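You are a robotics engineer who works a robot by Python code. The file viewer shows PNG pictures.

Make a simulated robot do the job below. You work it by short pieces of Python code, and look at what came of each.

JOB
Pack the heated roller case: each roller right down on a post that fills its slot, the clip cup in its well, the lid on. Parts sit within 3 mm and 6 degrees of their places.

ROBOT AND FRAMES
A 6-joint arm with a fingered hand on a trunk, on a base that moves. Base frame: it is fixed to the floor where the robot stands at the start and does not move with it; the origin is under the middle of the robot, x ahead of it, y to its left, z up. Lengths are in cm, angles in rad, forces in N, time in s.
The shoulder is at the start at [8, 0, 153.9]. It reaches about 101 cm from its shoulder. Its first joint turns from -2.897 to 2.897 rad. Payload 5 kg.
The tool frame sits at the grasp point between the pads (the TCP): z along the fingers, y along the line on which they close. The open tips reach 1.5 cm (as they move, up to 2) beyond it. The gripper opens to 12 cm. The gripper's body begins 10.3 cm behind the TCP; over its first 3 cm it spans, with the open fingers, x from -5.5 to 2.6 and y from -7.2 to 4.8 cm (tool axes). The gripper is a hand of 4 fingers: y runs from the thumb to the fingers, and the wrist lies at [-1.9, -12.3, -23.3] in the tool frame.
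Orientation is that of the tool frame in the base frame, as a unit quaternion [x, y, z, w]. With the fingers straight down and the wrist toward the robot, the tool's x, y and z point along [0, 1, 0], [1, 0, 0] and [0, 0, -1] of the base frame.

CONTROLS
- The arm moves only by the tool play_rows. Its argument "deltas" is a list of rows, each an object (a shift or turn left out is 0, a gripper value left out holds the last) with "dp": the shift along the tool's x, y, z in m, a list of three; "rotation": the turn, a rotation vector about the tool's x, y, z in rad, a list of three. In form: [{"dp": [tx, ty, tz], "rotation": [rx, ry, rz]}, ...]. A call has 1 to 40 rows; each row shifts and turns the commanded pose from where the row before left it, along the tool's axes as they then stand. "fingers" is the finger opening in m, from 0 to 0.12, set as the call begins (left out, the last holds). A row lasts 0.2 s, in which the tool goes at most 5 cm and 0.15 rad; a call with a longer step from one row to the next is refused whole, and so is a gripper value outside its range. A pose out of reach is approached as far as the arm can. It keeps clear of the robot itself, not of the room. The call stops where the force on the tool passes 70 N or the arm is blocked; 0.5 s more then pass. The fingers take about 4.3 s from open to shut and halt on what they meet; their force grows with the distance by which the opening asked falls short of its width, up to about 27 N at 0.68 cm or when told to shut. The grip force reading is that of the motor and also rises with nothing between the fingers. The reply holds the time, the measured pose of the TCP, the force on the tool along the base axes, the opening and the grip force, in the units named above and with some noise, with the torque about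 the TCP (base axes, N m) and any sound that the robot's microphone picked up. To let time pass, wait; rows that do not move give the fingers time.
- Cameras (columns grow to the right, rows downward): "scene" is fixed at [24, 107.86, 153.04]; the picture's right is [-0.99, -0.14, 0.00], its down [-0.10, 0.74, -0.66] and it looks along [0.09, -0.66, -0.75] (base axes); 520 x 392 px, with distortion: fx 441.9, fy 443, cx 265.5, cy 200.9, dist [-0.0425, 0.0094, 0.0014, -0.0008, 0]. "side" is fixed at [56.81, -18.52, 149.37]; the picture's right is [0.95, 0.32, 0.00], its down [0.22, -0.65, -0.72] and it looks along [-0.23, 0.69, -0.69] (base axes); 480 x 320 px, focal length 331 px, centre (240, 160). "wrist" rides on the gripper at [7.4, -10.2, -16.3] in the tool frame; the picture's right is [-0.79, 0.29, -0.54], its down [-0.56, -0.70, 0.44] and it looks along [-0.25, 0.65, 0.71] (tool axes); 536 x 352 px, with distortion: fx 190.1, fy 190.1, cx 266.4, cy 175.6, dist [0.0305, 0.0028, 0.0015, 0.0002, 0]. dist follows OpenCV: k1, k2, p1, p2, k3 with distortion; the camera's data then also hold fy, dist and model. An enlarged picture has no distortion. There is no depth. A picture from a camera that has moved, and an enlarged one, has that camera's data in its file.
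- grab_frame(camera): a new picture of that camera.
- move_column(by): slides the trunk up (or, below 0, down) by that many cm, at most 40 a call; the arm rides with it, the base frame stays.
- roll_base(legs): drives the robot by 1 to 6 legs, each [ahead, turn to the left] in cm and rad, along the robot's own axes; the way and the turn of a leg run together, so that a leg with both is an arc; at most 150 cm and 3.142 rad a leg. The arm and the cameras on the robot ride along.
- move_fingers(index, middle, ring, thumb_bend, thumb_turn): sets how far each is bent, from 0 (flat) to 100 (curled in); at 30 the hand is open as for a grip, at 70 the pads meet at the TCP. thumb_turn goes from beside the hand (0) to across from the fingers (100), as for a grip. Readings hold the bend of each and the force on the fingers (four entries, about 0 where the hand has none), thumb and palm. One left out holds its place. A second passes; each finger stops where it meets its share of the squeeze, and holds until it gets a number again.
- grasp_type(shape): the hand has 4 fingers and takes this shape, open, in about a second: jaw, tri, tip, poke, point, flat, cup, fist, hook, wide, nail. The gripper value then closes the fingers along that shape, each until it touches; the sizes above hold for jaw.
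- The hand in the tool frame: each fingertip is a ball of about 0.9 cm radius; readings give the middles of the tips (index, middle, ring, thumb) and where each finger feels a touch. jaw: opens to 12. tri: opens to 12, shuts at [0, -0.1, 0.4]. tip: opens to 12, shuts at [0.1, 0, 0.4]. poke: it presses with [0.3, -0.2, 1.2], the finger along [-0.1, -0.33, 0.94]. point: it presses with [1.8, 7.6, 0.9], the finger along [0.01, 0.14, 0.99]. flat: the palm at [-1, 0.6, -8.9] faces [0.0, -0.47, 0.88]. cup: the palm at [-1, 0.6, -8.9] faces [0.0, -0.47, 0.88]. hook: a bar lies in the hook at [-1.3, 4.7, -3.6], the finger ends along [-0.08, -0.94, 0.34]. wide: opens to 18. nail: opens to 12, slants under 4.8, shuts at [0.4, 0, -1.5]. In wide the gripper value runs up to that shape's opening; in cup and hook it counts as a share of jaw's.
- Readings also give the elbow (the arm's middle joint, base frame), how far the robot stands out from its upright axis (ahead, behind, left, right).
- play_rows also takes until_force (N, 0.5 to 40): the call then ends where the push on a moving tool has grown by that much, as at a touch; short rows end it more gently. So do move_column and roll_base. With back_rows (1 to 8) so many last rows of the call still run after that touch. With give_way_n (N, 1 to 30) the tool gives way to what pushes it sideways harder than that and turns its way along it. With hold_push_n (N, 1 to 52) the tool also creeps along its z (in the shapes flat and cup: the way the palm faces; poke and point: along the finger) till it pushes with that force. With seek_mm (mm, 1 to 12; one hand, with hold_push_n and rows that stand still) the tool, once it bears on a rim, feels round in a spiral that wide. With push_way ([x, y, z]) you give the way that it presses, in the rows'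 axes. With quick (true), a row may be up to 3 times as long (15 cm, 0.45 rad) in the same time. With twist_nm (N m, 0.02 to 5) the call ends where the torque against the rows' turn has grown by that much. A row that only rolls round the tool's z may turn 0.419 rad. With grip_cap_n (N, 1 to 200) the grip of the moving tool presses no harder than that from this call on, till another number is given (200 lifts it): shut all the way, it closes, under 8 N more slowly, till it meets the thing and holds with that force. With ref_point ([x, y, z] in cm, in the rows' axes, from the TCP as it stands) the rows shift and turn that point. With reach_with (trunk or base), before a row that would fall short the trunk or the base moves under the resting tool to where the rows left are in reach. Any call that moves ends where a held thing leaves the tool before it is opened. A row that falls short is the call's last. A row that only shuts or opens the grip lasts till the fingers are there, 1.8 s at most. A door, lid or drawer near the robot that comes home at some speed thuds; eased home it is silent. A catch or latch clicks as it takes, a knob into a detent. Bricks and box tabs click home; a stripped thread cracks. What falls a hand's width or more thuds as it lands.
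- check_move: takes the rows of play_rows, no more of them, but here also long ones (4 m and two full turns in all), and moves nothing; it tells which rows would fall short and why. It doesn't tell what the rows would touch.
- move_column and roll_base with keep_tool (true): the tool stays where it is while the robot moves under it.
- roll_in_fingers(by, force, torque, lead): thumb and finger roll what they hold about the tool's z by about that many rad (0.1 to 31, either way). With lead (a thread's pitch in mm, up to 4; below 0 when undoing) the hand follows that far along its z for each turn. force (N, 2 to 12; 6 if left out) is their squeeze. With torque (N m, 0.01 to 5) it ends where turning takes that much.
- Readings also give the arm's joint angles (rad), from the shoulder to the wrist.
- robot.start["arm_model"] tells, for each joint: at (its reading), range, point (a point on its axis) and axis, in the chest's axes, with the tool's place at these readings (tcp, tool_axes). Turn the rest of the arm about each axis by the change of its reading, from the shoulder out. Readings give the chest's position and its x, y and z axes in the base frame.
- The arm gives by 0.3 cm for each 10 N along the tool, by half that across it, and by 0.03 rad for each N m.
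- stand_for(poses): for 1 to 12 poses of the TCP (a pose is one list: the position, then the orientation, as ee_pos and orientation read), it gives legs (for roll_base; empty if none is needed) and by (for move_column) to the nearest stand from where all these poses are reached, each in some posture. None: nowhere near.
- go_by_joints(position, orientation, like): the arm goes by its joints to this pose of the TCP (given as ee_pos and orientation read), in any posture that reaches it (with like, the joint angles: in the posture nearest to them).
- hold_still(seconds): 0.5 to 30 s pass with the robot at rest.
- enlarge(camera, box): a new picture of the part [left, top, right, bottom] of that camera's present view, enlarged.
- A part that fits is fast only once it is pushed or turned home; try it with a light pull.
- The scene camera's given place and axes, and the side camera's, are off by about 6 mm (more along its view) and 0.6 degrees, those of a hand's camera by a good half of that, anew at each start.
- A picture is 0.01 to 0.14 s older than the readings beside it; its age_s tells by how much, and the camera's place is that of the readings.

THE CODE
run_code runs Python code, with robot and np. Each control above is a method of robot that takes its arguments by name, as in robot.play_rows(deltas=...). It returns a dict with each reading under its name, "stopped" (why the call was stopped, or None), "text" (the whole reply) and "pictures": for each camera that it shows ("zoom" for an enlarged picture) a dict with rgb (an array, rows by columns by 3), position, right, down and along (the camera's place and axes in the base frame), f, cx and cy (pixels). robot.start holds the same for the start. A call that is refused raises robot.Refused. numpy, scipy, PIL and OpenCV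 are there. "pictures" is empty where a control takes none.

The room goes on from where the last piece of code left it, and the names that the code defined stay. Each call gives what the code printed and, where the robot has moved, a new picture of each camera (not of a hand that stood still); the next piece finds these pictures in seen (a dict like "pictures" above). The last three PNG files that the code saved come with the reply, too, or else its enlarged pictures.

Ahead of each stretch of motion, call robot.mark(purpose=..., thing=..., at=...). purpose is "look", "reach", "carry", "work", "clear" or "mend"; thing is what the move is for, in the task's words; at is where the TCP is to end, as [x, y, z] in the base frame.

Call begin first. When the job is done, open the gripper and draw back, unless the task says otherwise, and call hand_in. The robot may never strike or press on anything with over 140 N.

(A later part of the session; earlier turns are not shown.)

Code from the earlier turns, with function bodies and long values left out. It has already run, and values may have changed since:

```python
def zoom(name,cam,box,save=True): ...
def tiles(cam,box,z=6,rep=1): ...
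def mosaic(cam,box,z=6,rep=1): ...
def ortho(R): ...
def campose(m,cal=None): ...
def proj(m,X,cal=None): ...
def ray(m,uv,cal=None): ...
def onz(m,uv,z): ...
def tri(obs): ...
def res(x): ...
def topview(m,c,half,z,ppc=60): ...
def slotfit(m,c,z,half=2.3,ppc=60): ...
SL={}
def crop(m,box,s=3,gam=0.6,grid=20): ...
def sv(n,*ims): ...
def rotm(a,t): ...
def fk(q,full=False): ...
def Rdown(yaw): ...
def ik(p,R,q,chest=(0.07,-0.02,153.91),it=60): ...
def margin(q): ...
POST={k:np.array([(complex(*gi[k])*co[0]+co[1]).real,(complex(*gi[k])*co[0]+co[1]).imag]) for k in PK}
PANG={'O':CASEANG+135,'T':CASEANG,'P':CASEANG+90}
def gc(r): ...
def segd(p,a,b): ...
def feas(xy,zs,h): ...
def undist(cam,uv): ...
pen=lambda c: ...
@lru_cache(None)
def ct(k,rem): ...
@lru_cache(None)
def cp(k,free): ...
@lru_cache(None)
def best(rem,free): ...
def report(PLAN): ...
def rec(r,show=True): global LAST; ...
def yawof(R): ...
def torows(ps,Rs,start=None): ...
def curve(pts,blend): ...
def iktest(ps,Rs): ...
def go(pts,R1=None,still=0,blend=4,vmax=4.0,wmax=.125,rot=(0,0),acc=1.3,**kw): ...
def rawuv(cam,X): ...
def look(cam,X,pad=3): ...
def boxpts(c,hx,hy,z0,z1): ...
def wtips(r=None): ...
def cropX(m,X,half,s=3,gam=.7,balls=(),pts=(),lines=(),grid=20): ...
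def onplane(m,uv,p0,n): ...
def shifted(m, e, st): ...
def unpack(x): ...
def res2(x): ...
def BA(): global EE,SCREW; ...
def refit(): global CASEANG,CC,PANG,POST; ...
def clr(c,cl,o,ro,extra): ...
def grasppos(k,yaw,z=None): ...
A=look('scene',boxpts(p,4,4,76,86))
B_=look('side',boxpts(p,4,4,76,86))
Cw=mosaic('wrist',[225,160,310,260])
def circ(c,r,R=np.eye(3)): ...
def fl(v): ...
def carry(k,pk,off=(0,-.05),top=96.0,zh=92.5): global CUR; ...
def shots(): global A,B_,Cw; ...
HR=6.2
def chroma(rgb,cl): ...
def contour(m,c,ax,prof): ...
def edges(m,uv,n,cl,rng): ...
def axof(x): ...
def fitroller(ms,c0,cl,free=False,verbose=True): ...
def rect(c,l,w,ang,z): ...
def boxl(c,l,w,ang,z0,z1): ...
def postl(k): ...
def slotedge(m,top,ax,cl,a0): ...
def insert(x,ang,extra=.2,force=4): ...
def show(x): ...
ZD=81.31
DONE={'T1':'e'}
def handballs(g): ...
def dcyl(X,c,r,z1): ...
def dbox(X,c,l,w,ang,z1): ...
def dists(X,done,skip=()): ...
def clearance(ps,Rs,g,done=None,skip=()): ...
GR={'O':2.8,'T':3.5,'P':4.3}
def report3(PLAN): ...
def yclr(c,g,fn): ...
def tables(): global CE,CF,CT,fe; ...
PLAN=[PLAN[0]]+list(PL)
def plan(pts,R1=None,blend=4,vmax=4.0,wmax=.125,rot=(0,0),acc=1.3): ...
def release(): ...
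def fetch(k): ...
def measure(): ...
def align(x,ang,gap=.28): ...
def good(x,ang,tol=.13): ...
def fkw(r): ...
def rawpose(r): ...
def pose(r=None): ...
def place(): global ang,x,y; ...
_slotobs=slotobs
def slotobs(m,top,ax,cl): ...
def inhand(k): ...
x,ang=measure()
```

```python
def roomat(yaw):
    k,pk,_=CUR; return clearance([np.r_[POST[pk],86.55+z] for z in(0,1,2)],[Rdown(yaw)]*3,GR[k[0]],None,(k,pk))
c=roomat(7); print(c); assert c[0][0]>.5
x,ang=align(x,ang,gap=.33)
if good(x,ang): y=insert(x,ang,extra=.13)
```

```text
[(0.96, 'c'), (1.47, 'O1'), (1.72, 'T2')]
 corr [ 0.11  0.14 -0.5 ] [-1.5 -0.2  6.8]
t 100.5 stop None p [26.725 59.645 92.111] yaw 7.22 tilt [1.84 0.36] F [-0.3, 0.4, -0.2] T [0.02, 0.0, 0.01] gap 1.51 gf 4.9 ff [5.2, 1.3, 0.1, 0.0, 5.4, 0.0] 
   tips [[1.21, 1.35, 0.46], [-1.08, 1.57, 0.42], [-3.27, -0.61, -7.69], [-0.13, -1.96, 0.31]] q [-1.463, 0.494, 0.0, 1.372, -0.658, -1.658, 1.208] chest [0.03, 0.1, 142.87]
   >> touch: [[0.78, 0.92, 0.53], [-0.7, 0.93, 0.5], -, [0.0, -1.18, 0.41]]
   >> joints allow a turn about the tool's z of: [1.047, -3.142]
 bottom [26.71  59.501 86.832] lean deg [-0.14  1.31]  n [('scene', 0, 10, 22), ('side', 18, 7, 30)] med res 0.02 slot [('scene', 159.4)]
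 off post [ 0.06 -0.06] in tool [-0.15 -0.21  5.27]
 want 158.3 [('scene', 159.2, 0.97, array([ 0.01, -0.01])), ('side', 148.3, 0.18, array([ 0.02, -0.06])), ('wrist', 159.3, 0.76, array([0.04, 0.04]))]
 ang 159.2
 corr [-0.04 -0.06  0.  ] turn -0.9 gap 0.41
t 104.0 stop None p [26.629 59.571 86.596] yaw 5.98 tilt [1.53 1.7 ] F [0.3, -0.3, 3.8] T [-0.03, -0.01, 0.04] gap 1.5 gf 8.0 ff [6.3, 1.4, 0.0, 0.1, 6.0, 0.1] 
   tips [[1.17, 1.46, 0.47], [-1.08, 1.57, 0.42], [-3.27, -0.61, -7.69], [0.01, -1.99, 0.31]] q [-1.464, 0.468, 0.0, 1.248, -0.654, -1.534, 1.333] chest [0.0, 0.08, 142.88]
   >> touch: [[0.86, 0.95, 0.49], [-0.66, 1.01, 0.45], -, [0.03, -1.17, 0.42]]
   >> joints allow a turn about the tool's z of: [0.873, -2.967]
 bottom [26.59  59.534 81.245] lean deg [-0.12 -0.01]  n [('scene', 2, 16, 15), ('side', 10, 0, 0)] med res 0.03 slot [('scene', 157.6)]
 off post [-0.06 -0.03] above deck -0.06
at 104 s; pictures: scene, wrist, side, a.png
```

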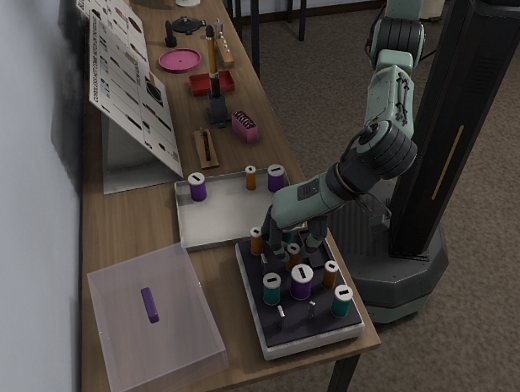

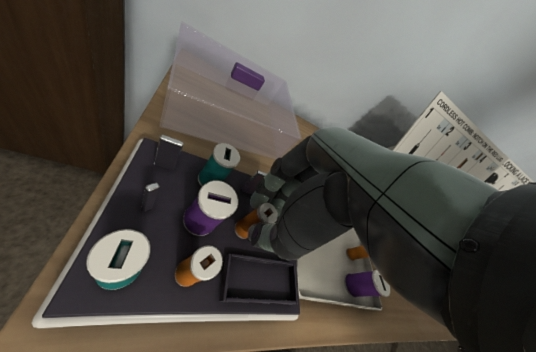

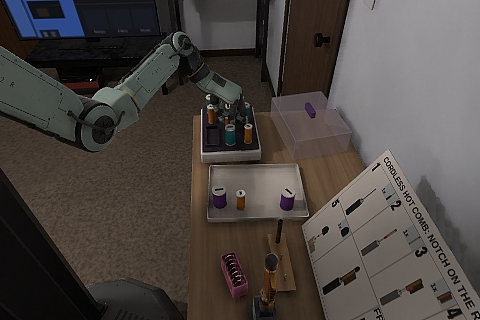

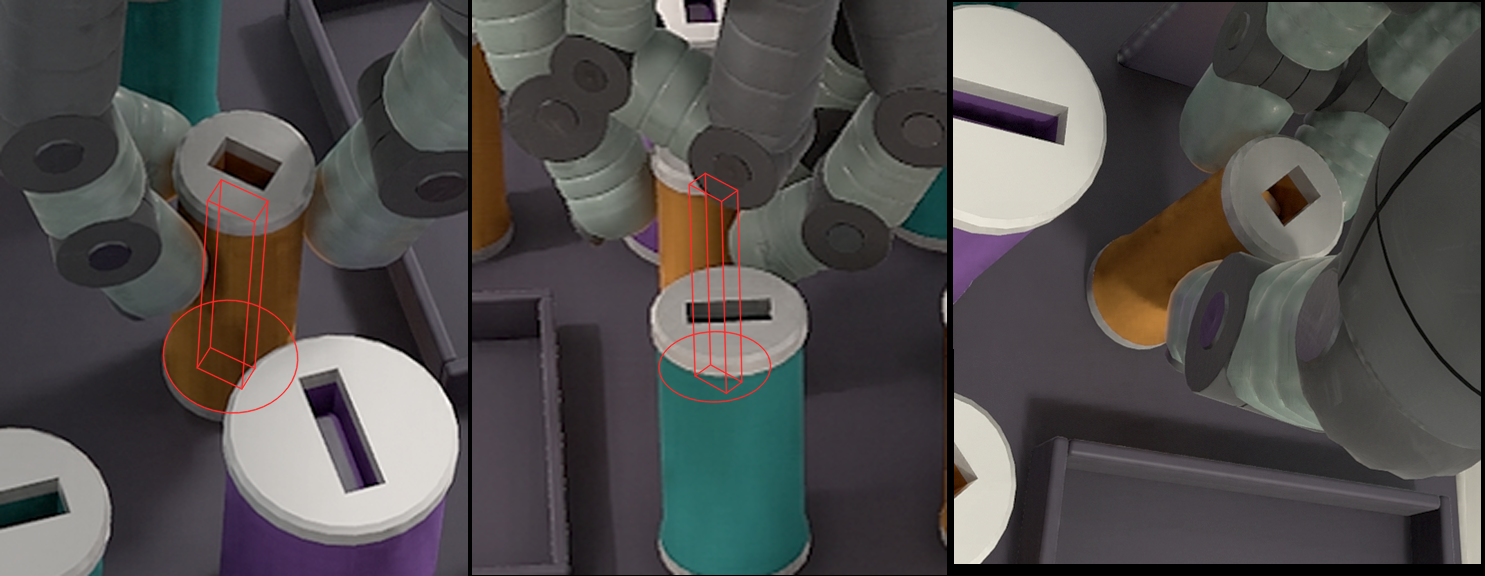

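```python
PLAN=[(k,pk,83,-12) if k=='P2' else (k,pk,a,b) for k,pk,a,b,*_ in PLAN]; GR['P']=4.2
release(); fetch('P2'); carry('P2','c',off=(0,-.03)); x,ang=measure()
```

```text
t 105.5 stop None p [26.653 59.466 86.401] yaw 5.82 tilt [1.54 1.7 ] F [-0.4, 1.0, -0.5] T [-0.02, 0.01, 0.0] gap 2.72 gf 0.1 ff [0.0, 0.0, 0.0, 0.1, 0.1, 0.0] 
   tips [[1.1, 2.37, 0.51], [-1.05, 2.24, 0.47], [-3.26, -0.93, -6.65], [0.03, -2.42, 0.43]] q [-1.464, 0.466, 0.0, 1.246, -0.654, -1.534, 1.333] chest [0.01, 0.1, 142.87]
   >> mean force: [0.34, 0.56, 1.15]
   >> joints allow a turn about the tool's z of: [0.873, -2.967]
clear [(0.51, 'P2'), (2.1, 'O3'), (5.07, 'T2')]
18 rows; ik (np.float64(0.37), np.float64(0.2), array([-0.71, -0.11,  0.  ,  1.88,  0.43, -1.29, -0.75]))
t 109.5 stop None p [32.865 34.505 81.892] yaw 83.12 tilt [-0.26 -0.44] F [1.6, 0.1, 1.2] T [0.0, 0.02, -0.01] gap 4.54 gf 0.0 ff [0.0, 0.0, 0.0, 0.0, 0.1, 0.0] 
   tips [[1.03, 3.31, 0.52], [-1.16, 3.26, 0.52], [-3.27, -0.78, -6.62], [0.0, -3.37, 0.39]] q [-0.717, -0.101, 0.0, 1.88, 0.429, -1.304, -0.745] chest [0.01, 0.08, 142.87]
   >> joints allow a turn about the tool's z of: [2.269, -1.396]
t 111.0 stop None p [32.889 34.517 81.893] yaw 83.12 tilt [-0.14 -0.34] F [0.1, -0.1, -1.2] T [0.04, 0.0, -0.01] gap 3.03 gf 5.7 ff [2.7, 3.1, 0.0, 0.0, 5.7, 0.1] 
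   tips [[1.25, 2.37, 0.48], [-1.11, 2.51, 0.51], [-3.24, -0.81, -7.14], [0.07, -2.5, 0.41]] q [-0.717, -0.101, 0.0, 1.88, 0.429, -1.302, -0.745] chest [0.01, 0.08, 142.87]
   >> mean force: [0.11, 0.13, 0.4]
   >> touch: [[0.94, 1.78, 0.55], [-0.87, 1.84, 0.52], -, [0.08, -1.69, 0.41]]
   >> joints allow a turn about the tool's z of: [2.269, -1.396]
target [31.724 61.734 92.5  ] -12.09564892410178
20 rows; ik (np.float64(0.21), np.float64(0.17), array([-1.39,  0.7 ,  0.  ,  1.03, -0.65, -1.72,  1.5 ]))
t 115.5 stop None p [31.81  61.856 92.514] yaw -12.02 tilt [0.11 0.23] F [-0.1, 0.3, -0.6] T [-0.01, 0.01, 0.02] gap 3.08 gf 8.0 ff [3.6, 4.0, 0.1, 0.1, 7.1, 0.0] 
   tips [[1.13, 2.39, 0.49], [-1.15, 2.52, 0.39], [-3.35, -0.49, -7.69], [0.0, -2.51, 0.23]] q [-1.391, 0.698, 0.0, 1.035, -0.654, -1.712, 1.499] chest [0.01, 0.13, 142.87]
   >> touch: [[0.74, 1.86, 0.42], [-0.74, 1.8, 0.4], -, [-0.06, -1.73, 0.31]]
   >> joints allow a turn about the tool's z of: [0.524, -2.967]
 bottom [31.908 61.627 87.143] lean deg [-0.05 -0.01]  n [('scene', 15, 7, 30), ('side', 17, 5, 30)] med res 0.05 slot [('scene', 113.2)]
 off post [ 0.21 -0.11] in tool [-0.23  0.14  5.37]
 want 113.3 [('scene', 113.2, 1.0, array([-0.01,  0.  ])), ('side', 114.4, 0.12, array([-0.05,  0.01])), ('wrist', 113.3, 1.0, array([-0.15,  0.08]))]
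 ang 113.3
at 115 s; pictures: scene, wrist, side, a.png
```

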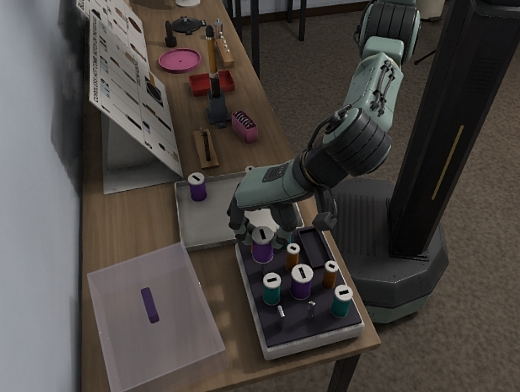

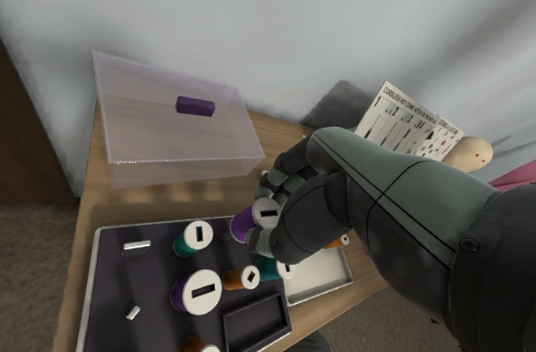

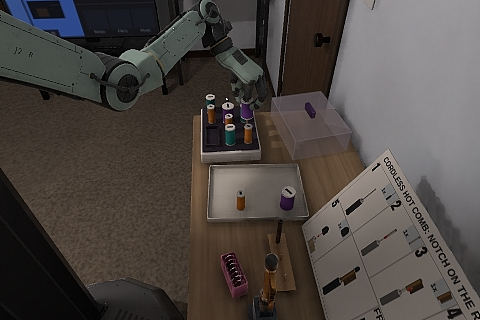

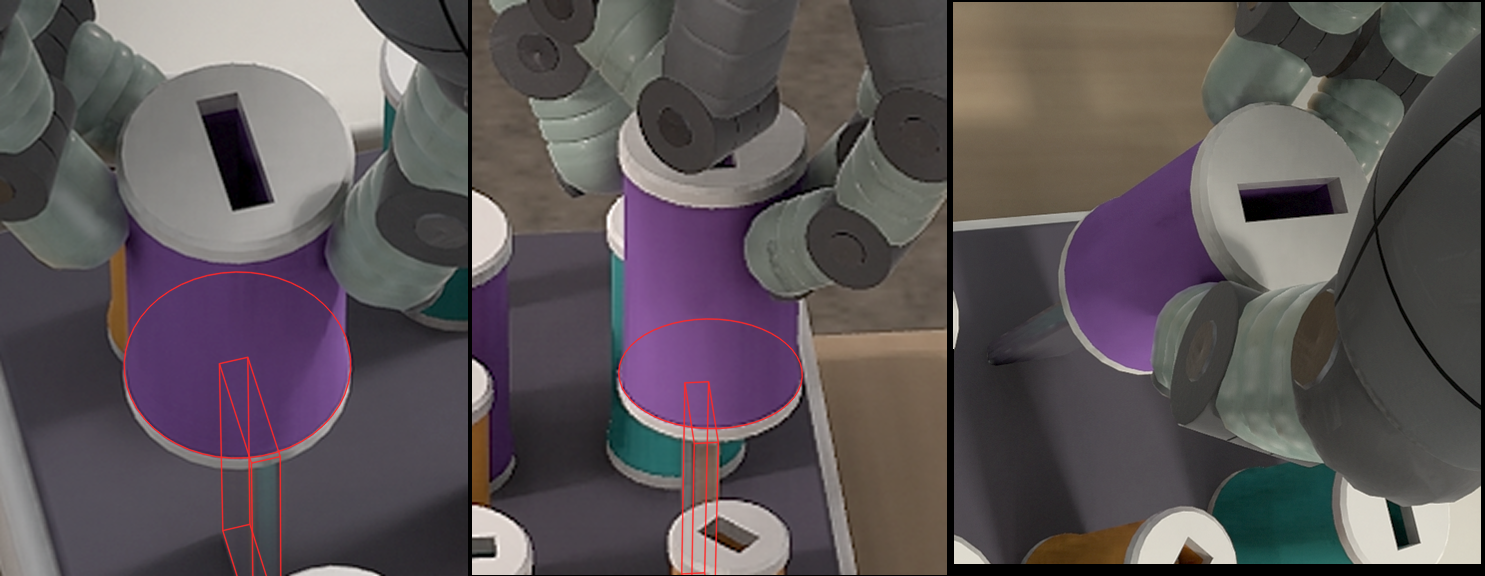

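```python
x,ang=align(x,ang,gap=.3)
if good(x,ang): y=insert(x,ang,extra=.13)
```

```text
corr [-0.21  0.11 -0.42] [ 0. -0. -0.]
t 116.2 stop None p [31.555 61.912 92.031] yaw -12.02 tilt [0.11 0.23] F [-0.9, 0.3, -0.8] T [0.0, -0.01, -0.01] gap 3.08 gf 7.6 ff [3.5, 3.9, 0.1, 0.0, 7.0, 0.1] 
   tips [[1.13, 2.39, 0.49], [-1.15, 2.52, 0.39], [-3.35, -0.49, -7.69], [0.0, -2.51, 0.23]] q [-1.395, 0.698, 0.0, 1.019, -0.654, -1.703, 1.511] chest [0.01, 0.11, 142.87]
   >> touch: [[0.75, 1.75, 0.5], [-0.72, 1.79, 0.34], -, [-0.01, -1.67, 0.35]]
   >> joints allow a turn about the tool's z of: [0.524, -2.967]
 bottom [31.68  61.749 86.654] lean deg [-0.43 -0.17]  n [('scene', 15, 7, 30), ('side', 18, 4, 30)] med res 0.25 slot [('scene', 113.6)]
 off post [-0.01  0.01] in tool [-0.16  0.15  5.38]
 want 113.3 [('scene', 113.2, 1.0, array([0.02, 0.01])), ('side', 108.0, 0.14, array([0.07, 0.  ])), ('wrist', 113.3, 0.97, array([0.07, 0.17]))]
 ang 113.3
 corr [0.05 0.01 0.  ] turn 0.1 gap 0.23
t 119.7 stop None p [31.693 61.872 86.738] yaw -12.02 tilt [-0.22  0.27] F [-0.9, -0.5, 1.1] T [-0.01, -0.02, 0.01] gap 3.08 gf 7.7 ff [3.7, 4.0, 0.0, 0.0, 7.2, 0.1] 
   tips [[1.13, 2.39, 0.49], [-1.15, 2.52, 0.39], [-3.35, -0.49, -7.69], [0.07, -2.53, 0.27]] q [-1.391, 0.712, 0.0, 0.84, -0.639, -1.571, 1.607] chest [0.0, 0.09, 142.87]
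   >> touch: [[0.83, 1.78, 0.53], [-0.85, 1.81, 0.36], -, [0.0, -1.73, 0.2]]
   >> joints allow a turn about the tool's z of: [0.175, -2.793]
 bottom [31.726 61.757 81.304] lean deg [-0.06  0.11]  n [('scene', 14, 6, 13), ('side', 17, 0, 10)] med res 0.24 slot [('scene', 113.2)]
 off post [0.03 0.02] above deck -0.01
at 120 s; pictures: scene, wrist, side, a.png
```

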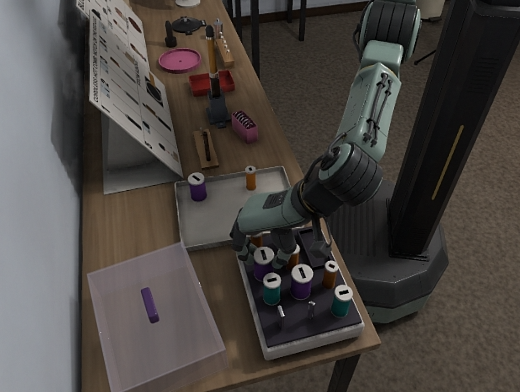

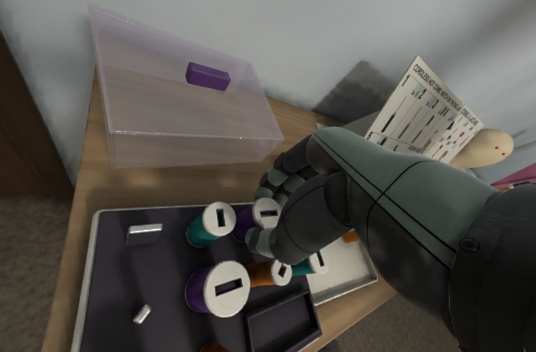

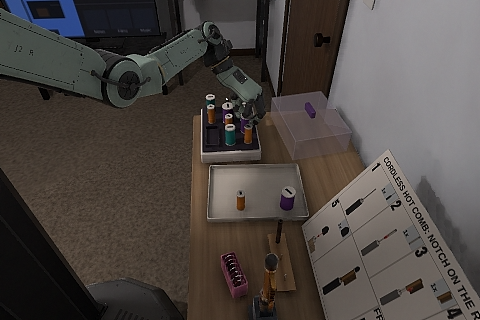

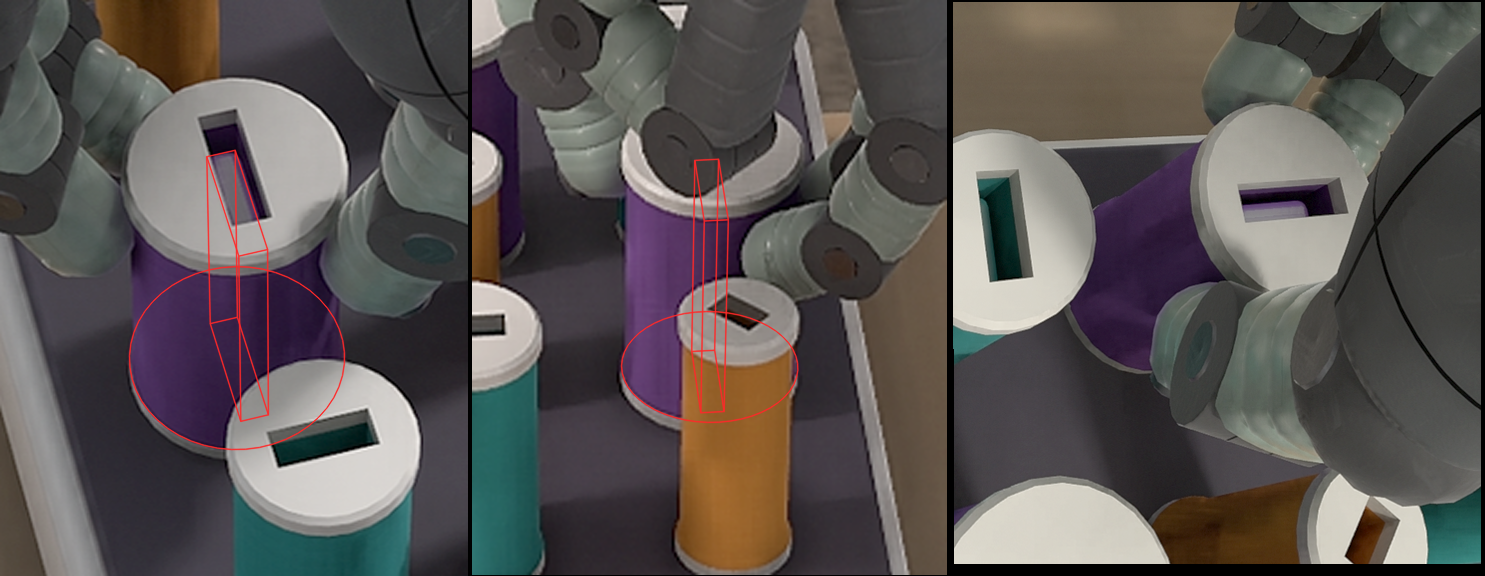

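```python
release(); fetch('O3'); carry('O3','i',off=(0,-.03)); x,ang=measure()
```

```text
t 121.2 stop None p [31.696 61.811 86.66 ] yaw -12.02 tilt [-0.31  0.2 ] F [-0.6, 0.3, -0.9] T [0.0, 0.04, -0.01] gap 4.07 gf 0.0 ff [0.1, 0.0, 0.1, 0.1, 0.1, 0.1] 
   tips [[1.07, 3.0, 0.47], [-1.11, 3.12, 0.42], [-3.24, -0.76, -6.74], [0.02, -3.03, 0.42]] q [-1.391, 0.71, 0.0, 0.841, -0.639, -1.571, 1.606] chest [0.01, 0.1, 142.87]
   >> mean force: [-0.03, 0.48, 0.39]
   >> joints allow a turn about the tool's z of: [0.175, -2.793]
clear [(0.59, 'O3'), (4.78, 'P1'), (4.98, 'O1')]
16 rows; ik (np.float64(0.25), np.float64(0.22), array([-0.92, -0.09,  0.  ,  1.86, -0.26, -1.18,  0.44]))
t 124.9 stop None p [38.464 35.113 81.713] yaw 29.17 tilt [-0.16 -0.04] F [0.1, 0.1, -0.1] T [0.01, -0.02, -0.01] gap 3.36 gf 0.0 ff [0.0, 0.0, 0.1, 0.1, 0.1, 0.0] 
   tips [[1.14, 2.54, 0.5], [-1.11, 2.47, 0.36], [-3.24, -0.79, -6.49], [0.0, -2.58, 0.26]] q [-0.923, -0.086, 0.0, 1.859, -0.264, -1.189, 0.442] chest [0.01, 0.08, 142.87]
   >> joints allow a turn about the tool's z of: [1.571, -2.443]
t 126.6 stop None p [38.476 35.124 81.769] yaw 29.17 tilt [-0.16 -0.04] F [0.9, 0.8, 0.4] T [0.0, -0.02, 0.03] gap 1.69 gf 7.6 ff [3.5, 3.6, 0.0, 0.0, 6.3, 0.0] 
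   tips [[1.1, 1.48, 0.56], [-1.15, 1.75, 0.51], [-3.26, -0.84, -7.15], [-0.05, -1.88, 0.29]] q [-0.923, -0.086, 0.0, 1.861, -0.264, -1.189, 0.442] chest [0.01, 0.08, 142.87]
   >> mean force: [0.06, -0.03, -0.08]
   >> touch: [[0.61, 0.99, 0.5], [-0.76, 1.07, 0.36], -, [-0.07, -1.11, 0.3]]
   >> joints allow a turn about the tool's z of: [1.571, -2.443]
target [22.314 69.677 92.5  ] 70.51865795922687
19 rows; ik (np.float64(0.43), np.float64(0.1), array([-1.36,  0.56,  0.  ,  1.28, -0.09, -1.2 ,  0.14]))
t 130.9 stop None p [22.519 69.737 92.432] yaw 70.55 tilt [-0.15 -0.21] F [0.1, 0.1, 0.1] T [0.01, 0.03, 0.01] gap 1.68 gf 7.4 ff [3.3, 3.6, 0.0, 0.0, 6.3, 0.0] 
   tips [[1.1, 1.48, 0.56], [-1.16, 1.72, 0.47], [-3.29, -0.6, -7.76], [-0.05, -1.88, 0.29]] q [-1.361, 0.564, 0.0, 1.274, -0.084, -1.203, 0.136] chest [0.01, 0.11, 142.87]
   >> touch: [[0.61, 1.01, 0.48], [-0.82, 1.1, 0.44], -, [-0.12, -1.05, 0.33]]
   >> joints allow a turn about the tool's z of: [1.396, -1.222]
 bottom [22.557 69.598 87.147] lean deg [0.76 1.58]  n [('scene', 0, 0, 23), ('side', 8, 18, 30)] med res 0.03 slot [('side', np.float64(156.7))]
 off post [ 0.25 -0.05] in tool [-0.09 -0.1   5.29]
 want 158.3 [('side', 157.3, 0.68, array([ 0.02, -0.01])), ('wrist', 158.5, 1.0, array([ 0.12, -0.04]))]
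 ang 158.4
at 131 s; pictures: scene, wrist, side, a.png
```

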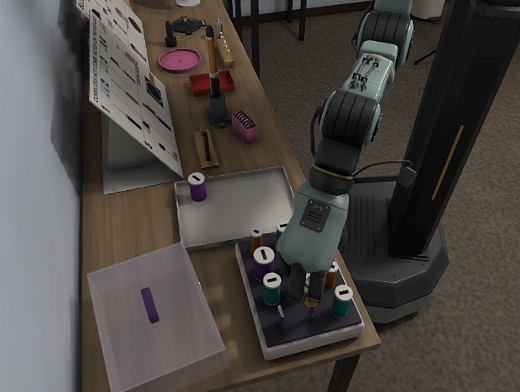

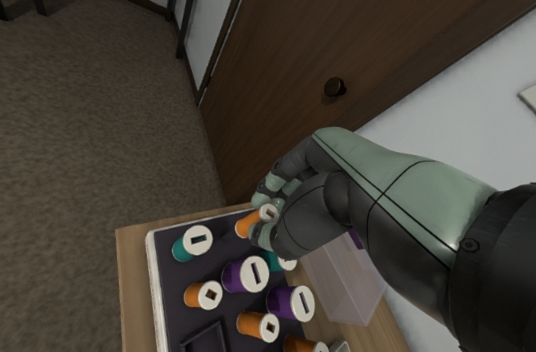

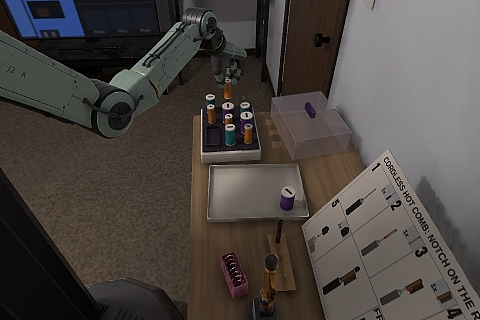

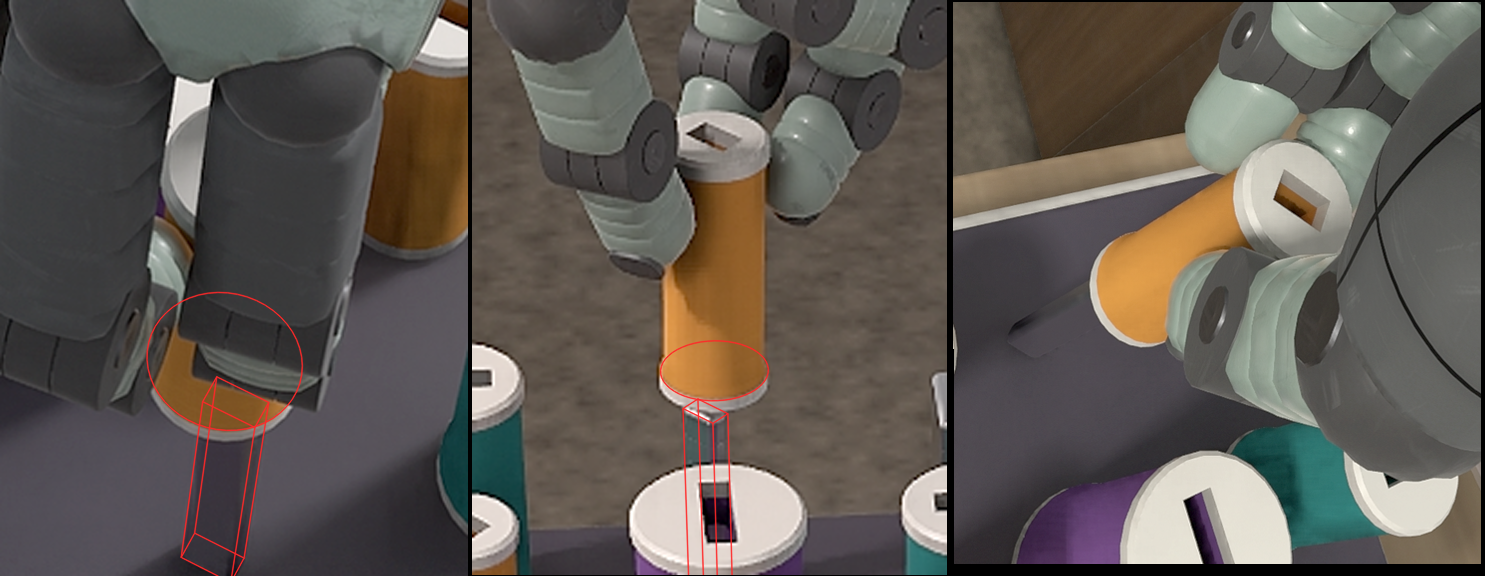

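```python
x,ang=align(x,ang,gap=.33)
if good(x,ang): y=insert(x,ang,extra=.13)
```

```text
corr [-0.32 -0.09 -0.4 ] [-1.7 -0.2  0.1]
t 131.6 stop None p [22.232 69.667 92.135] yaw 70.42 tilt [0.67 1.16] F [0.1, 0.3, 0.0] T [-0.01, 0.01, -0.01] gap 1.91 gf 7.3 ff [2.2, 3.6, 0.0, 0.1, 5.8, 0.0] 
   tips [[1.2, 1.45, 0.4], [-1.26, 1.7, 0.31], [-3.29, -0.6, -7.76], [0.05, -1.85, 0.27]] q [-1.368, 0.541, 0.0, 1.295, -0.096, -1.171, 0.145] chest [0.01, 0.08, 142.87]
   >> touch: [[0.61, 0.89, 0.46], [-0.8, 1.05, 0.33], -, [-0.1, -1.01, 0.3]]
   >> joints allow a turn about the tool's z of: [1.396, -1.396]
 bottom [22.495 69.784 86.846] lean deg [-1.16 -2.55]  n [('scene', 1, 0, 24), ('side', 9, 18, 29)] med res 0.05 slot [('side', 157.8)]
 off post [0.19 0.14] in tool [-0.19  0.08  5.29]
 want 158.3 [('side', 160.3, 0.74, array([0.01, 0.01])), ('wrist', 158.0, 1.0, array([-0.1 ,  0.01]))]
 ang 158.1
at 132 s; pictures: scene, wrist, side, a.png
```

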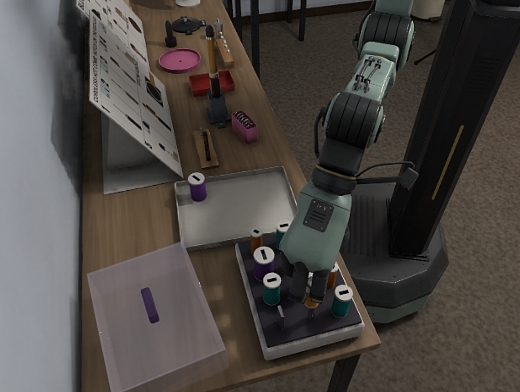

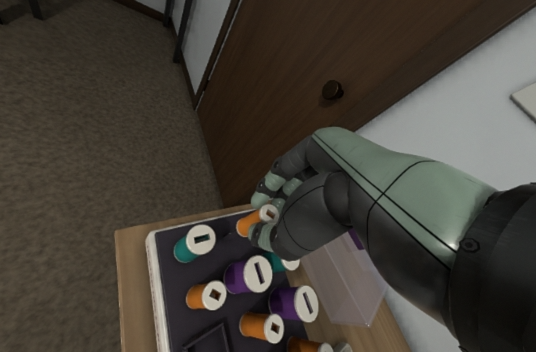

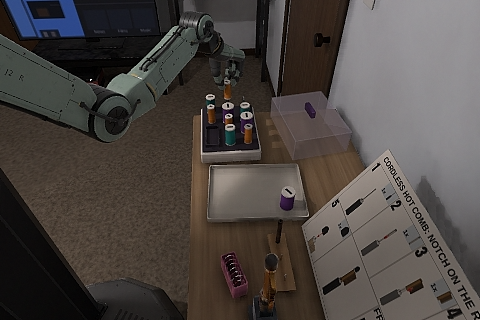

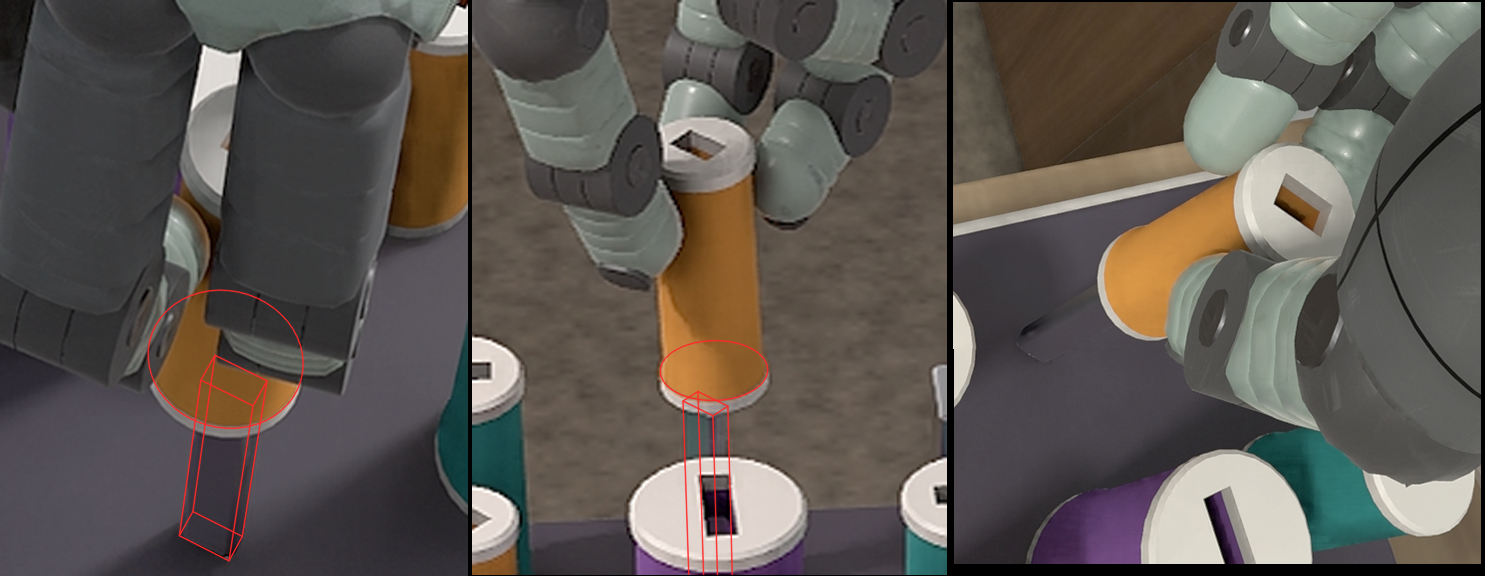

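```python
x,ang=measure()
x,ang=align(x,ang,gap=.27)
if good(x,ang): y=insert(x,ang,extra=.13)
```

```text
bottom [22.496 69.781 86.844] lean deg [-1.2  -2.44]  n [('scene', 1, 0, 25), ('side', 9, 18, 30)] med res 0.07 slot [('side', 157.4)]
 off post [0.19 0.13] in tool [-0.19  0.07  5.3 ]
 want 158.3 [('side', 159.6, 0.74, array([0.01, 0.  ])), ('wrist', 158.0, 1.0, array([-0.09, -0.  ]))]
 ang 158.1
 corr [-0.08  0.09 -0.15] [ 2.7  0.3 -0.3]
t 132.2 stop None p [22.12  69.744 91.922] yaw 70.42 tilt [-0.72 -0.81] F [0.0, -0.8, -1.4] T [-0.01, -0.01, -0.01] gap 1.91 gf 7.3 ff [2.3, 3.5, 0.0, 0.0, 5.8, 0.1] 
   tips [[1.2, 1.45, 0.4], [-1.26, 1.7, 0.31], [-3.29, -0.6, -7.76], [0.05, -1.85, 0.27]] q [-1.365, 0.569, 0.0, 1.255, -0.08, -1.201, 0.141] chest [0.01, 0.14, 142.87]
   >> touch: [[0.57, 0.92, 0.39], [-0.8, 1.17, 0.38], -, [-0.1, -1.09, 0.34]]
   >> joints allow a turn about the tool's z of: [1.222, -1.222]
 bottom [22.264 69.695 86.621] lean deg [-0.28 -0.45]  n [('scene', 0, 0, 24), ('side', 8, 18, 30)] med res 0.04 slot [('side', np.float64(157.2))]
 off post [-0.04  0.05] in tool [-0.19  0.1   5.3 ]
 want 158.3 [('side', 157.0, 0.68, array([0.01, 0.  ])), ('wrist', 158.2, 0.91, array([-0.05,  0.09]))]
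 ang 158.1
 corr [ 0.07 -0.01  0.  ] turn 0.2 gap 0.20
t 135.7 stop None p [22.158 69.68  86.534] yaw 71.12 tilt [-0.7  -1.39] F [-0.8, -0.6, 1.8] T [0.02, 0.0, 0.02] gap 1.86 gf 7.4 ff [2.6, 3.3, 0.0, 0.0, 5.6, 0.0] 
   tips [[1.2, 1.45, 0.4], [-1.18, 1.68, 0.36], [-3.29, -0.6, -7.76], [0.05, -1.85, 0.27]] q [-1.363, 0.564, 0.0, 1.108, -0.082, -1.058, 0.141] chest [0.0, 0.09, 142.88]
   >> touch: [[0.65, 0.91, 0.39], [-0.85, 1.1, 0.42], -, [-0.12, -1.13, 0.23]]
   >> joints allow a turn about the tool's z of: [1.047, -1.047]
 bottom [22.324 70.673 84.196] lean deg [-4.46 19.41]  n [('scene', 0, 0, 15), ('side', 0, 0, 17)] med res 0.32 slot []
 off post [0.02 1.02] above deck 2.89
at 136 s; pictures: scene, wrist, side, a.png
```

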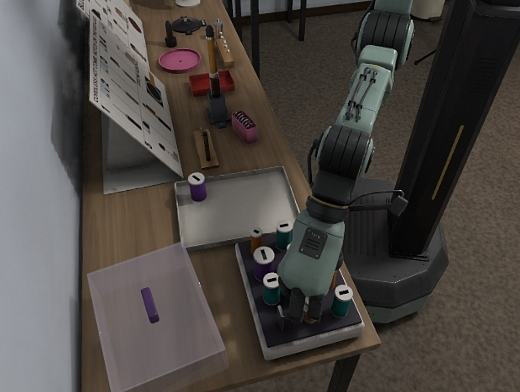

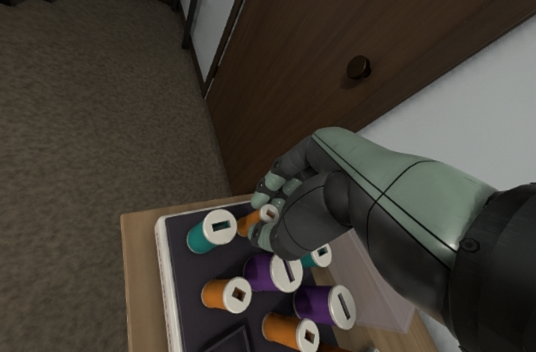

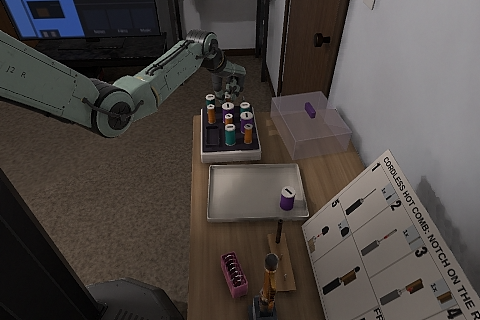

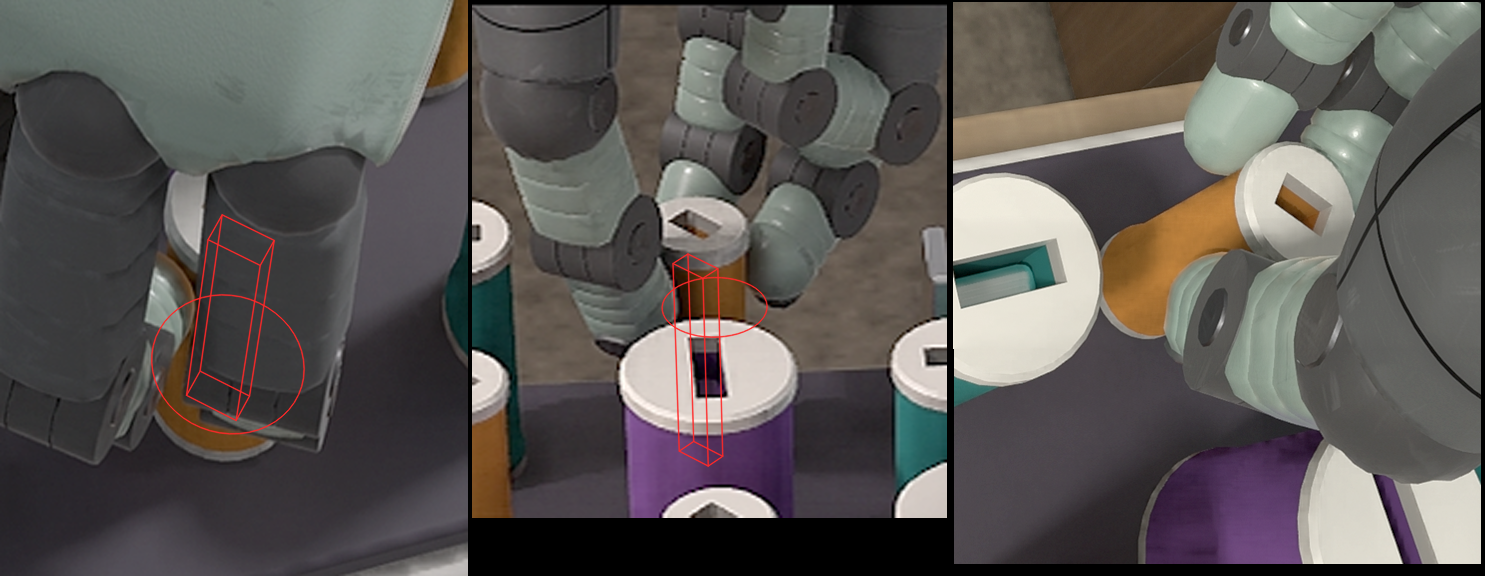

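```python
release(); fetch('P1')
def caseshots():
    X=boxpts(CC,14,15,80,90); return look('scene',X,0),look('side',X,0)
def verify(ms):
    for k,pk in DONE.items():
        top=np.r_[POST[pk],ZD+HR]; o=[(m,slotedge(m,top,np.array([0,0,1.]),k[0],PANG[k[0]])) for m in ms]; o=[(m,v) for m,v in o if v and v['inl']>.3]
        if len(o)==2:
            X,e=tri([(m,v['uv']) for m,v in o]); print(k,pk,'top off',(X-top).round(2),'turn %.1f'%(o[0][1]['ang']-PANG[k[0]]),[round(float(v['inl']),2) for m,v in o])
        else: print(k,pk,[(v['cam'],v['off'].round(2),round(v['ang']-PANG[k[0]],1)) for m,v in o])
CS=caseshots(); verify(CS)
carry('P1','h',off=(0,-.03)); x,ang=measure()
```

```text
t 137.2 stop None p [22.132 69.627 86.419] yaw 71.11 tilt [-0.58 -1.41] F [-0.1, 0.1, -1.2] T [0.03, -0.02, 0.01] gap 2.92 gf 0.1 ff [0.1, 0.0, 0.0, 0.0, 0.0, 0.0] 
   tips [[1.24, 2.28, 0.46], [-1.14, 2.3, 0.41], [-3.26, -0.76, -6.77], [0.08, -2.43, 0.23]] q [-1.363, 0.564, 0.0, 1.105, -0.082, -1.056, 0.143] chest [0.01, 0.1, 142.87]
   >> mean force: [-0.29, 0.25, 0.98]
   >> joints allow a turn about the tool's z of: [1.047, -1.047]
clear [(0.51, 'P1'), (4.78, 'O1'), (4.8, 'P2')]
19 rows; ik (np.float64(0.44), np.float64(0.12), array([-0.55,  0.39,  0.  ,  1.25,  0.59, -1.36, -1.16]))
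t 141.4 stop None p [50.35  39.629 81.752] yaw 94.59 tilt [-0.11 -0.  ] F [-0.5, 0.8, 0.0] T [0.04, 0.05, -0.02] gap 4.78 gf 0.0 ff [0.0, 0.1, 0.0, 0.1, 0.0, 0.0] 
   tips [[1.22, 3.29, 0.31], [-1.18, 3.35, 0.45], [-3.24, -0.76, -6.6], [-0.05, -3.34, 0.31]] q [-0.546, 0.382, 0.0, 1.257, 0.583, -1.354, -1.148] chest [0.02, 0.09, 142.87]
   >> joints allow a turn about the tool's z of: [3.142, -0.873]
t 143.1 stop None p [50.361 39.636 81.794] yaw 94.47 tilt [0. 0.] F [0.9, -0.4, 0.8] T [-0.01, 0.0, -0.03] gap 3.32 gf 5.7 ff [1.5, 1.5, 0.0, 0.1, 3.2, 0.0] 
   tips [[1.08, 2.21, 0.33], [-1.22, 2.57, 0.5], [-3.3, -0.77, -6.97], [-0.04, -2.59, 0.34]] q [-0.546, 0.382, 0.0, 1.258, 0.583, -1.354, -1.147] chest [0.02, 0.09, 142.87]
   >> mean force: [-0.02, -0.02, 0.21]
   >> touch: [[0.82, 1.62, 0.43], [-0.76, 1.87, 0.41], -, [-0.06, -1.82, 0.31]]
   >> joints allow a turn about the tool's z of: [3.142, -0.873]
T1 e top off [ 0.03 -0.   -0.01] turn 0.1 [1.0, 0.52]
O1 a top off [ 0.01 -0.01 -0.01] turn 0.6 [0.97, 0.76]
O4 g top off [ 0.03  0.04 -0.02] turn -0.3 [1.0, 0.56]
P3 f top off [ 0.02  0.01 -0.01] turn 1.2 [1.0, 0.48]
T2 b top off [ 0.04 -0.02 -0.02] turn 0.0 [0.98, 0.63]
T3 j top off [-0.09  0.05 -0.01] turn -0.4 [1.0, 0.76]
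O2 d top off [-0.06  0.   -0.01] turn -1.3 [0.97, 0.76]
P2 c top off [ 0.02 -0.01  0.01] turn -0.2 [1.0, 0.48]
O3 i top off [-0.06 -0.   -0.02] turn -0.3 [0.88, 0.85]
target [27.36  71.849 92.5  ] 61.27458525602282
20 rows; ik (np.float64(0.4), np.float64(0.11), array([-1.32,  0.65,  0.  ,  1.11, -0.17, -1.14,  0.27]))
t 147.5 stop None p [27.242 71.907 92.514] yaw 61.65 tilt [-0.19  0.17] F [0.0, 1.2, -0.2] T [-0.01, 0.01, 0.03] gap 3.1 gf 7.3 ff [3.1, 3.6, 0.1, 0.1, 6.5, 0.1] 
   tips [[1.09, 2.3, 0.48], [-1.17, 2.44, 0.5], [-3.32, -0.49, -7.76], [-0.04, -2.59, 0.34]] q [-1.323, 0.653, 0.0, 1.117, -0.155, -1.141, 0.265] chest [0.02, 0.12, 142.87]
   >> touch: [[0.82, 1.55, 0.51], [-0.93, 1.91, 0.49], -, [0.03, -1.8, 0.45]]
   >> joints allow a turn about the tool's z of: [1.047, -1.222]
 bottom [27.324 71.69  87.111] lean deg [ 1.04 -0.54]  n [('scene', 0, 13, 22), ('side', 8, 18, 30)] med res 0.20 slot [('side', 114.9)]
 off post [-0.02 -0.13] in tool [-0.2  -0.16  5.4 ]
 want 113.3 [('scene', 89.1, 0.28, array([-0.21, -0.08])), ('side', 110.5, 0.36, array([-0.06,  0.05])), ('wrist', 113.7, 0.66, array([-0.07,  0.08]))]
 ang 112.8
at 148 s; pictures: scene, wrist, side, a.png
```

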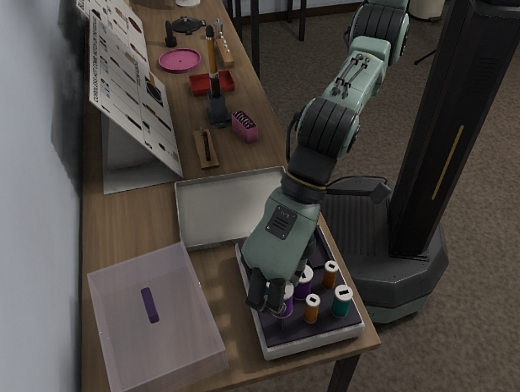

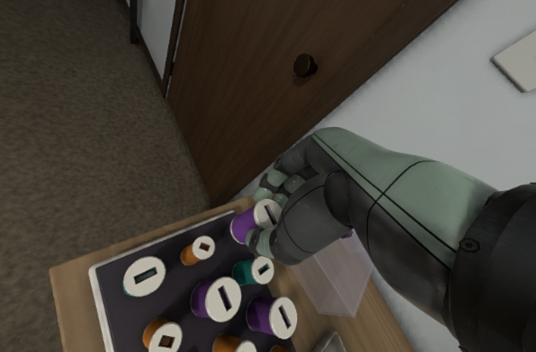

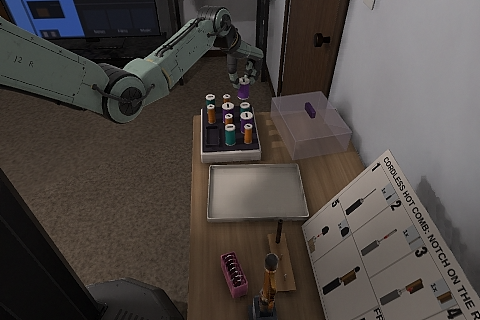

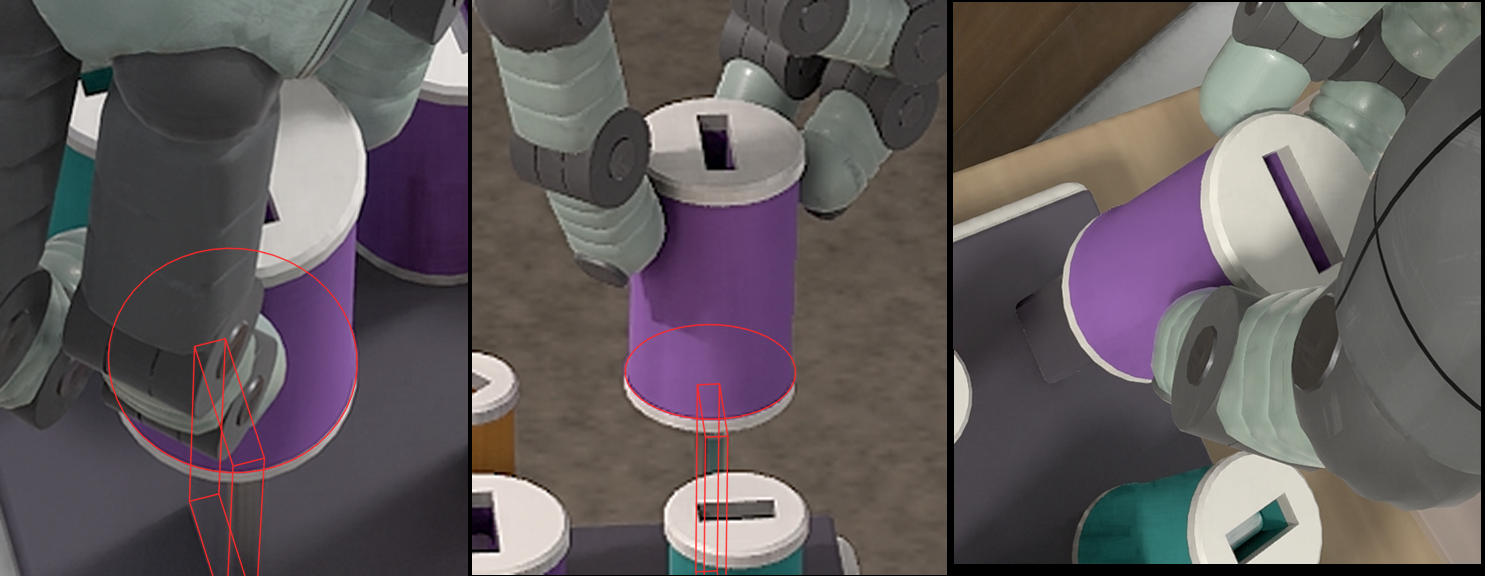

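```python
def measure():
    k,pk,rel=CUR; shots(); p,R=pose(); x,a=fitroller([A,B_],p-[0,0,5.38],k[0]); print(' off post',(x[:2]-POST[pk]).round(2),'in tool',(R.T@(x[:3]-p)).round(2))
    o=[slotedge(m,x[:3]+axof(x)*HR,axof(x),k[0],PANG[k[0]]) for m in(A,B_,Cw)]; o=[v for v in o if v and v['inl']>.35]
    print(' want %.1f'%PANG[k[0]],[(v['cam'],round(float(v['ang']),1),round(float(v['inl']),2),v['off'].round(2)) for v in o])
    w=np.array([v['inl']**3*{'scene':1,'side':.25,'wrist':2}[v['cam']] for v in o]); ang=float(w@[v['ang'] for v in o]/w.sum()); print(' ang %.1f'%ang)
    show(x); return x,ang
x,ang=align(x,113.7,gap=.3)
if good(x,ang): y=insert(x,ang,extra=.13)
```

```text
corr [-0.07  0.19 -0.4 ] [-0.  -1.2  0.4]
t 148.2 stop None p [27.232 71.957 92.221] yaw 61.29 tilt [ 0.86 -0.34] F [0.2, -0.9, -0.5] T [-0.03, -0.02, -0.01] gap 3.11 gf 7.6 ff [2.4, 4.1, 0.0, 0.0, 6.8, 0.0] 
   tips [[1.21, 2.18, 0.42], [-1.18, 2.54, 0.42], [-3.32, -0.49, -7.76], [-0.07, -2.53, 0.29]] q [-1.333, 0.66, 0.0, 1.094, -0.188, -1.136, 0.283] chest [0.04, 0.12, 142.87]
   >> touch: [[0.76, 1.62, 0.41], [-0.89, 1.93, 0.39], -, [-0.14, -1.78, 0.28]]
   >> joints allow a turn about the tool's z of: [0.873, -1.047]
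 bottom [27.427 71.721 86.749] lean deg [0.02 0.56]  n [('scene', 0, 13, 13), ('side', 7, 18, 30)] med res 0.04 slot [('side', 114.1)]
 off post [ 0.08 -0.1 ] in tool [-0.2  -0.13  5.48]
 want 113.3 [('side', 114.7, 0.47, array([-0.  ,  0.01])), ('wrist', 114.9, 0.95, array([0.1 , 0.05]))]
 ang 114.9
at 148 s; pictures: scene, wrist, side, a.png
```

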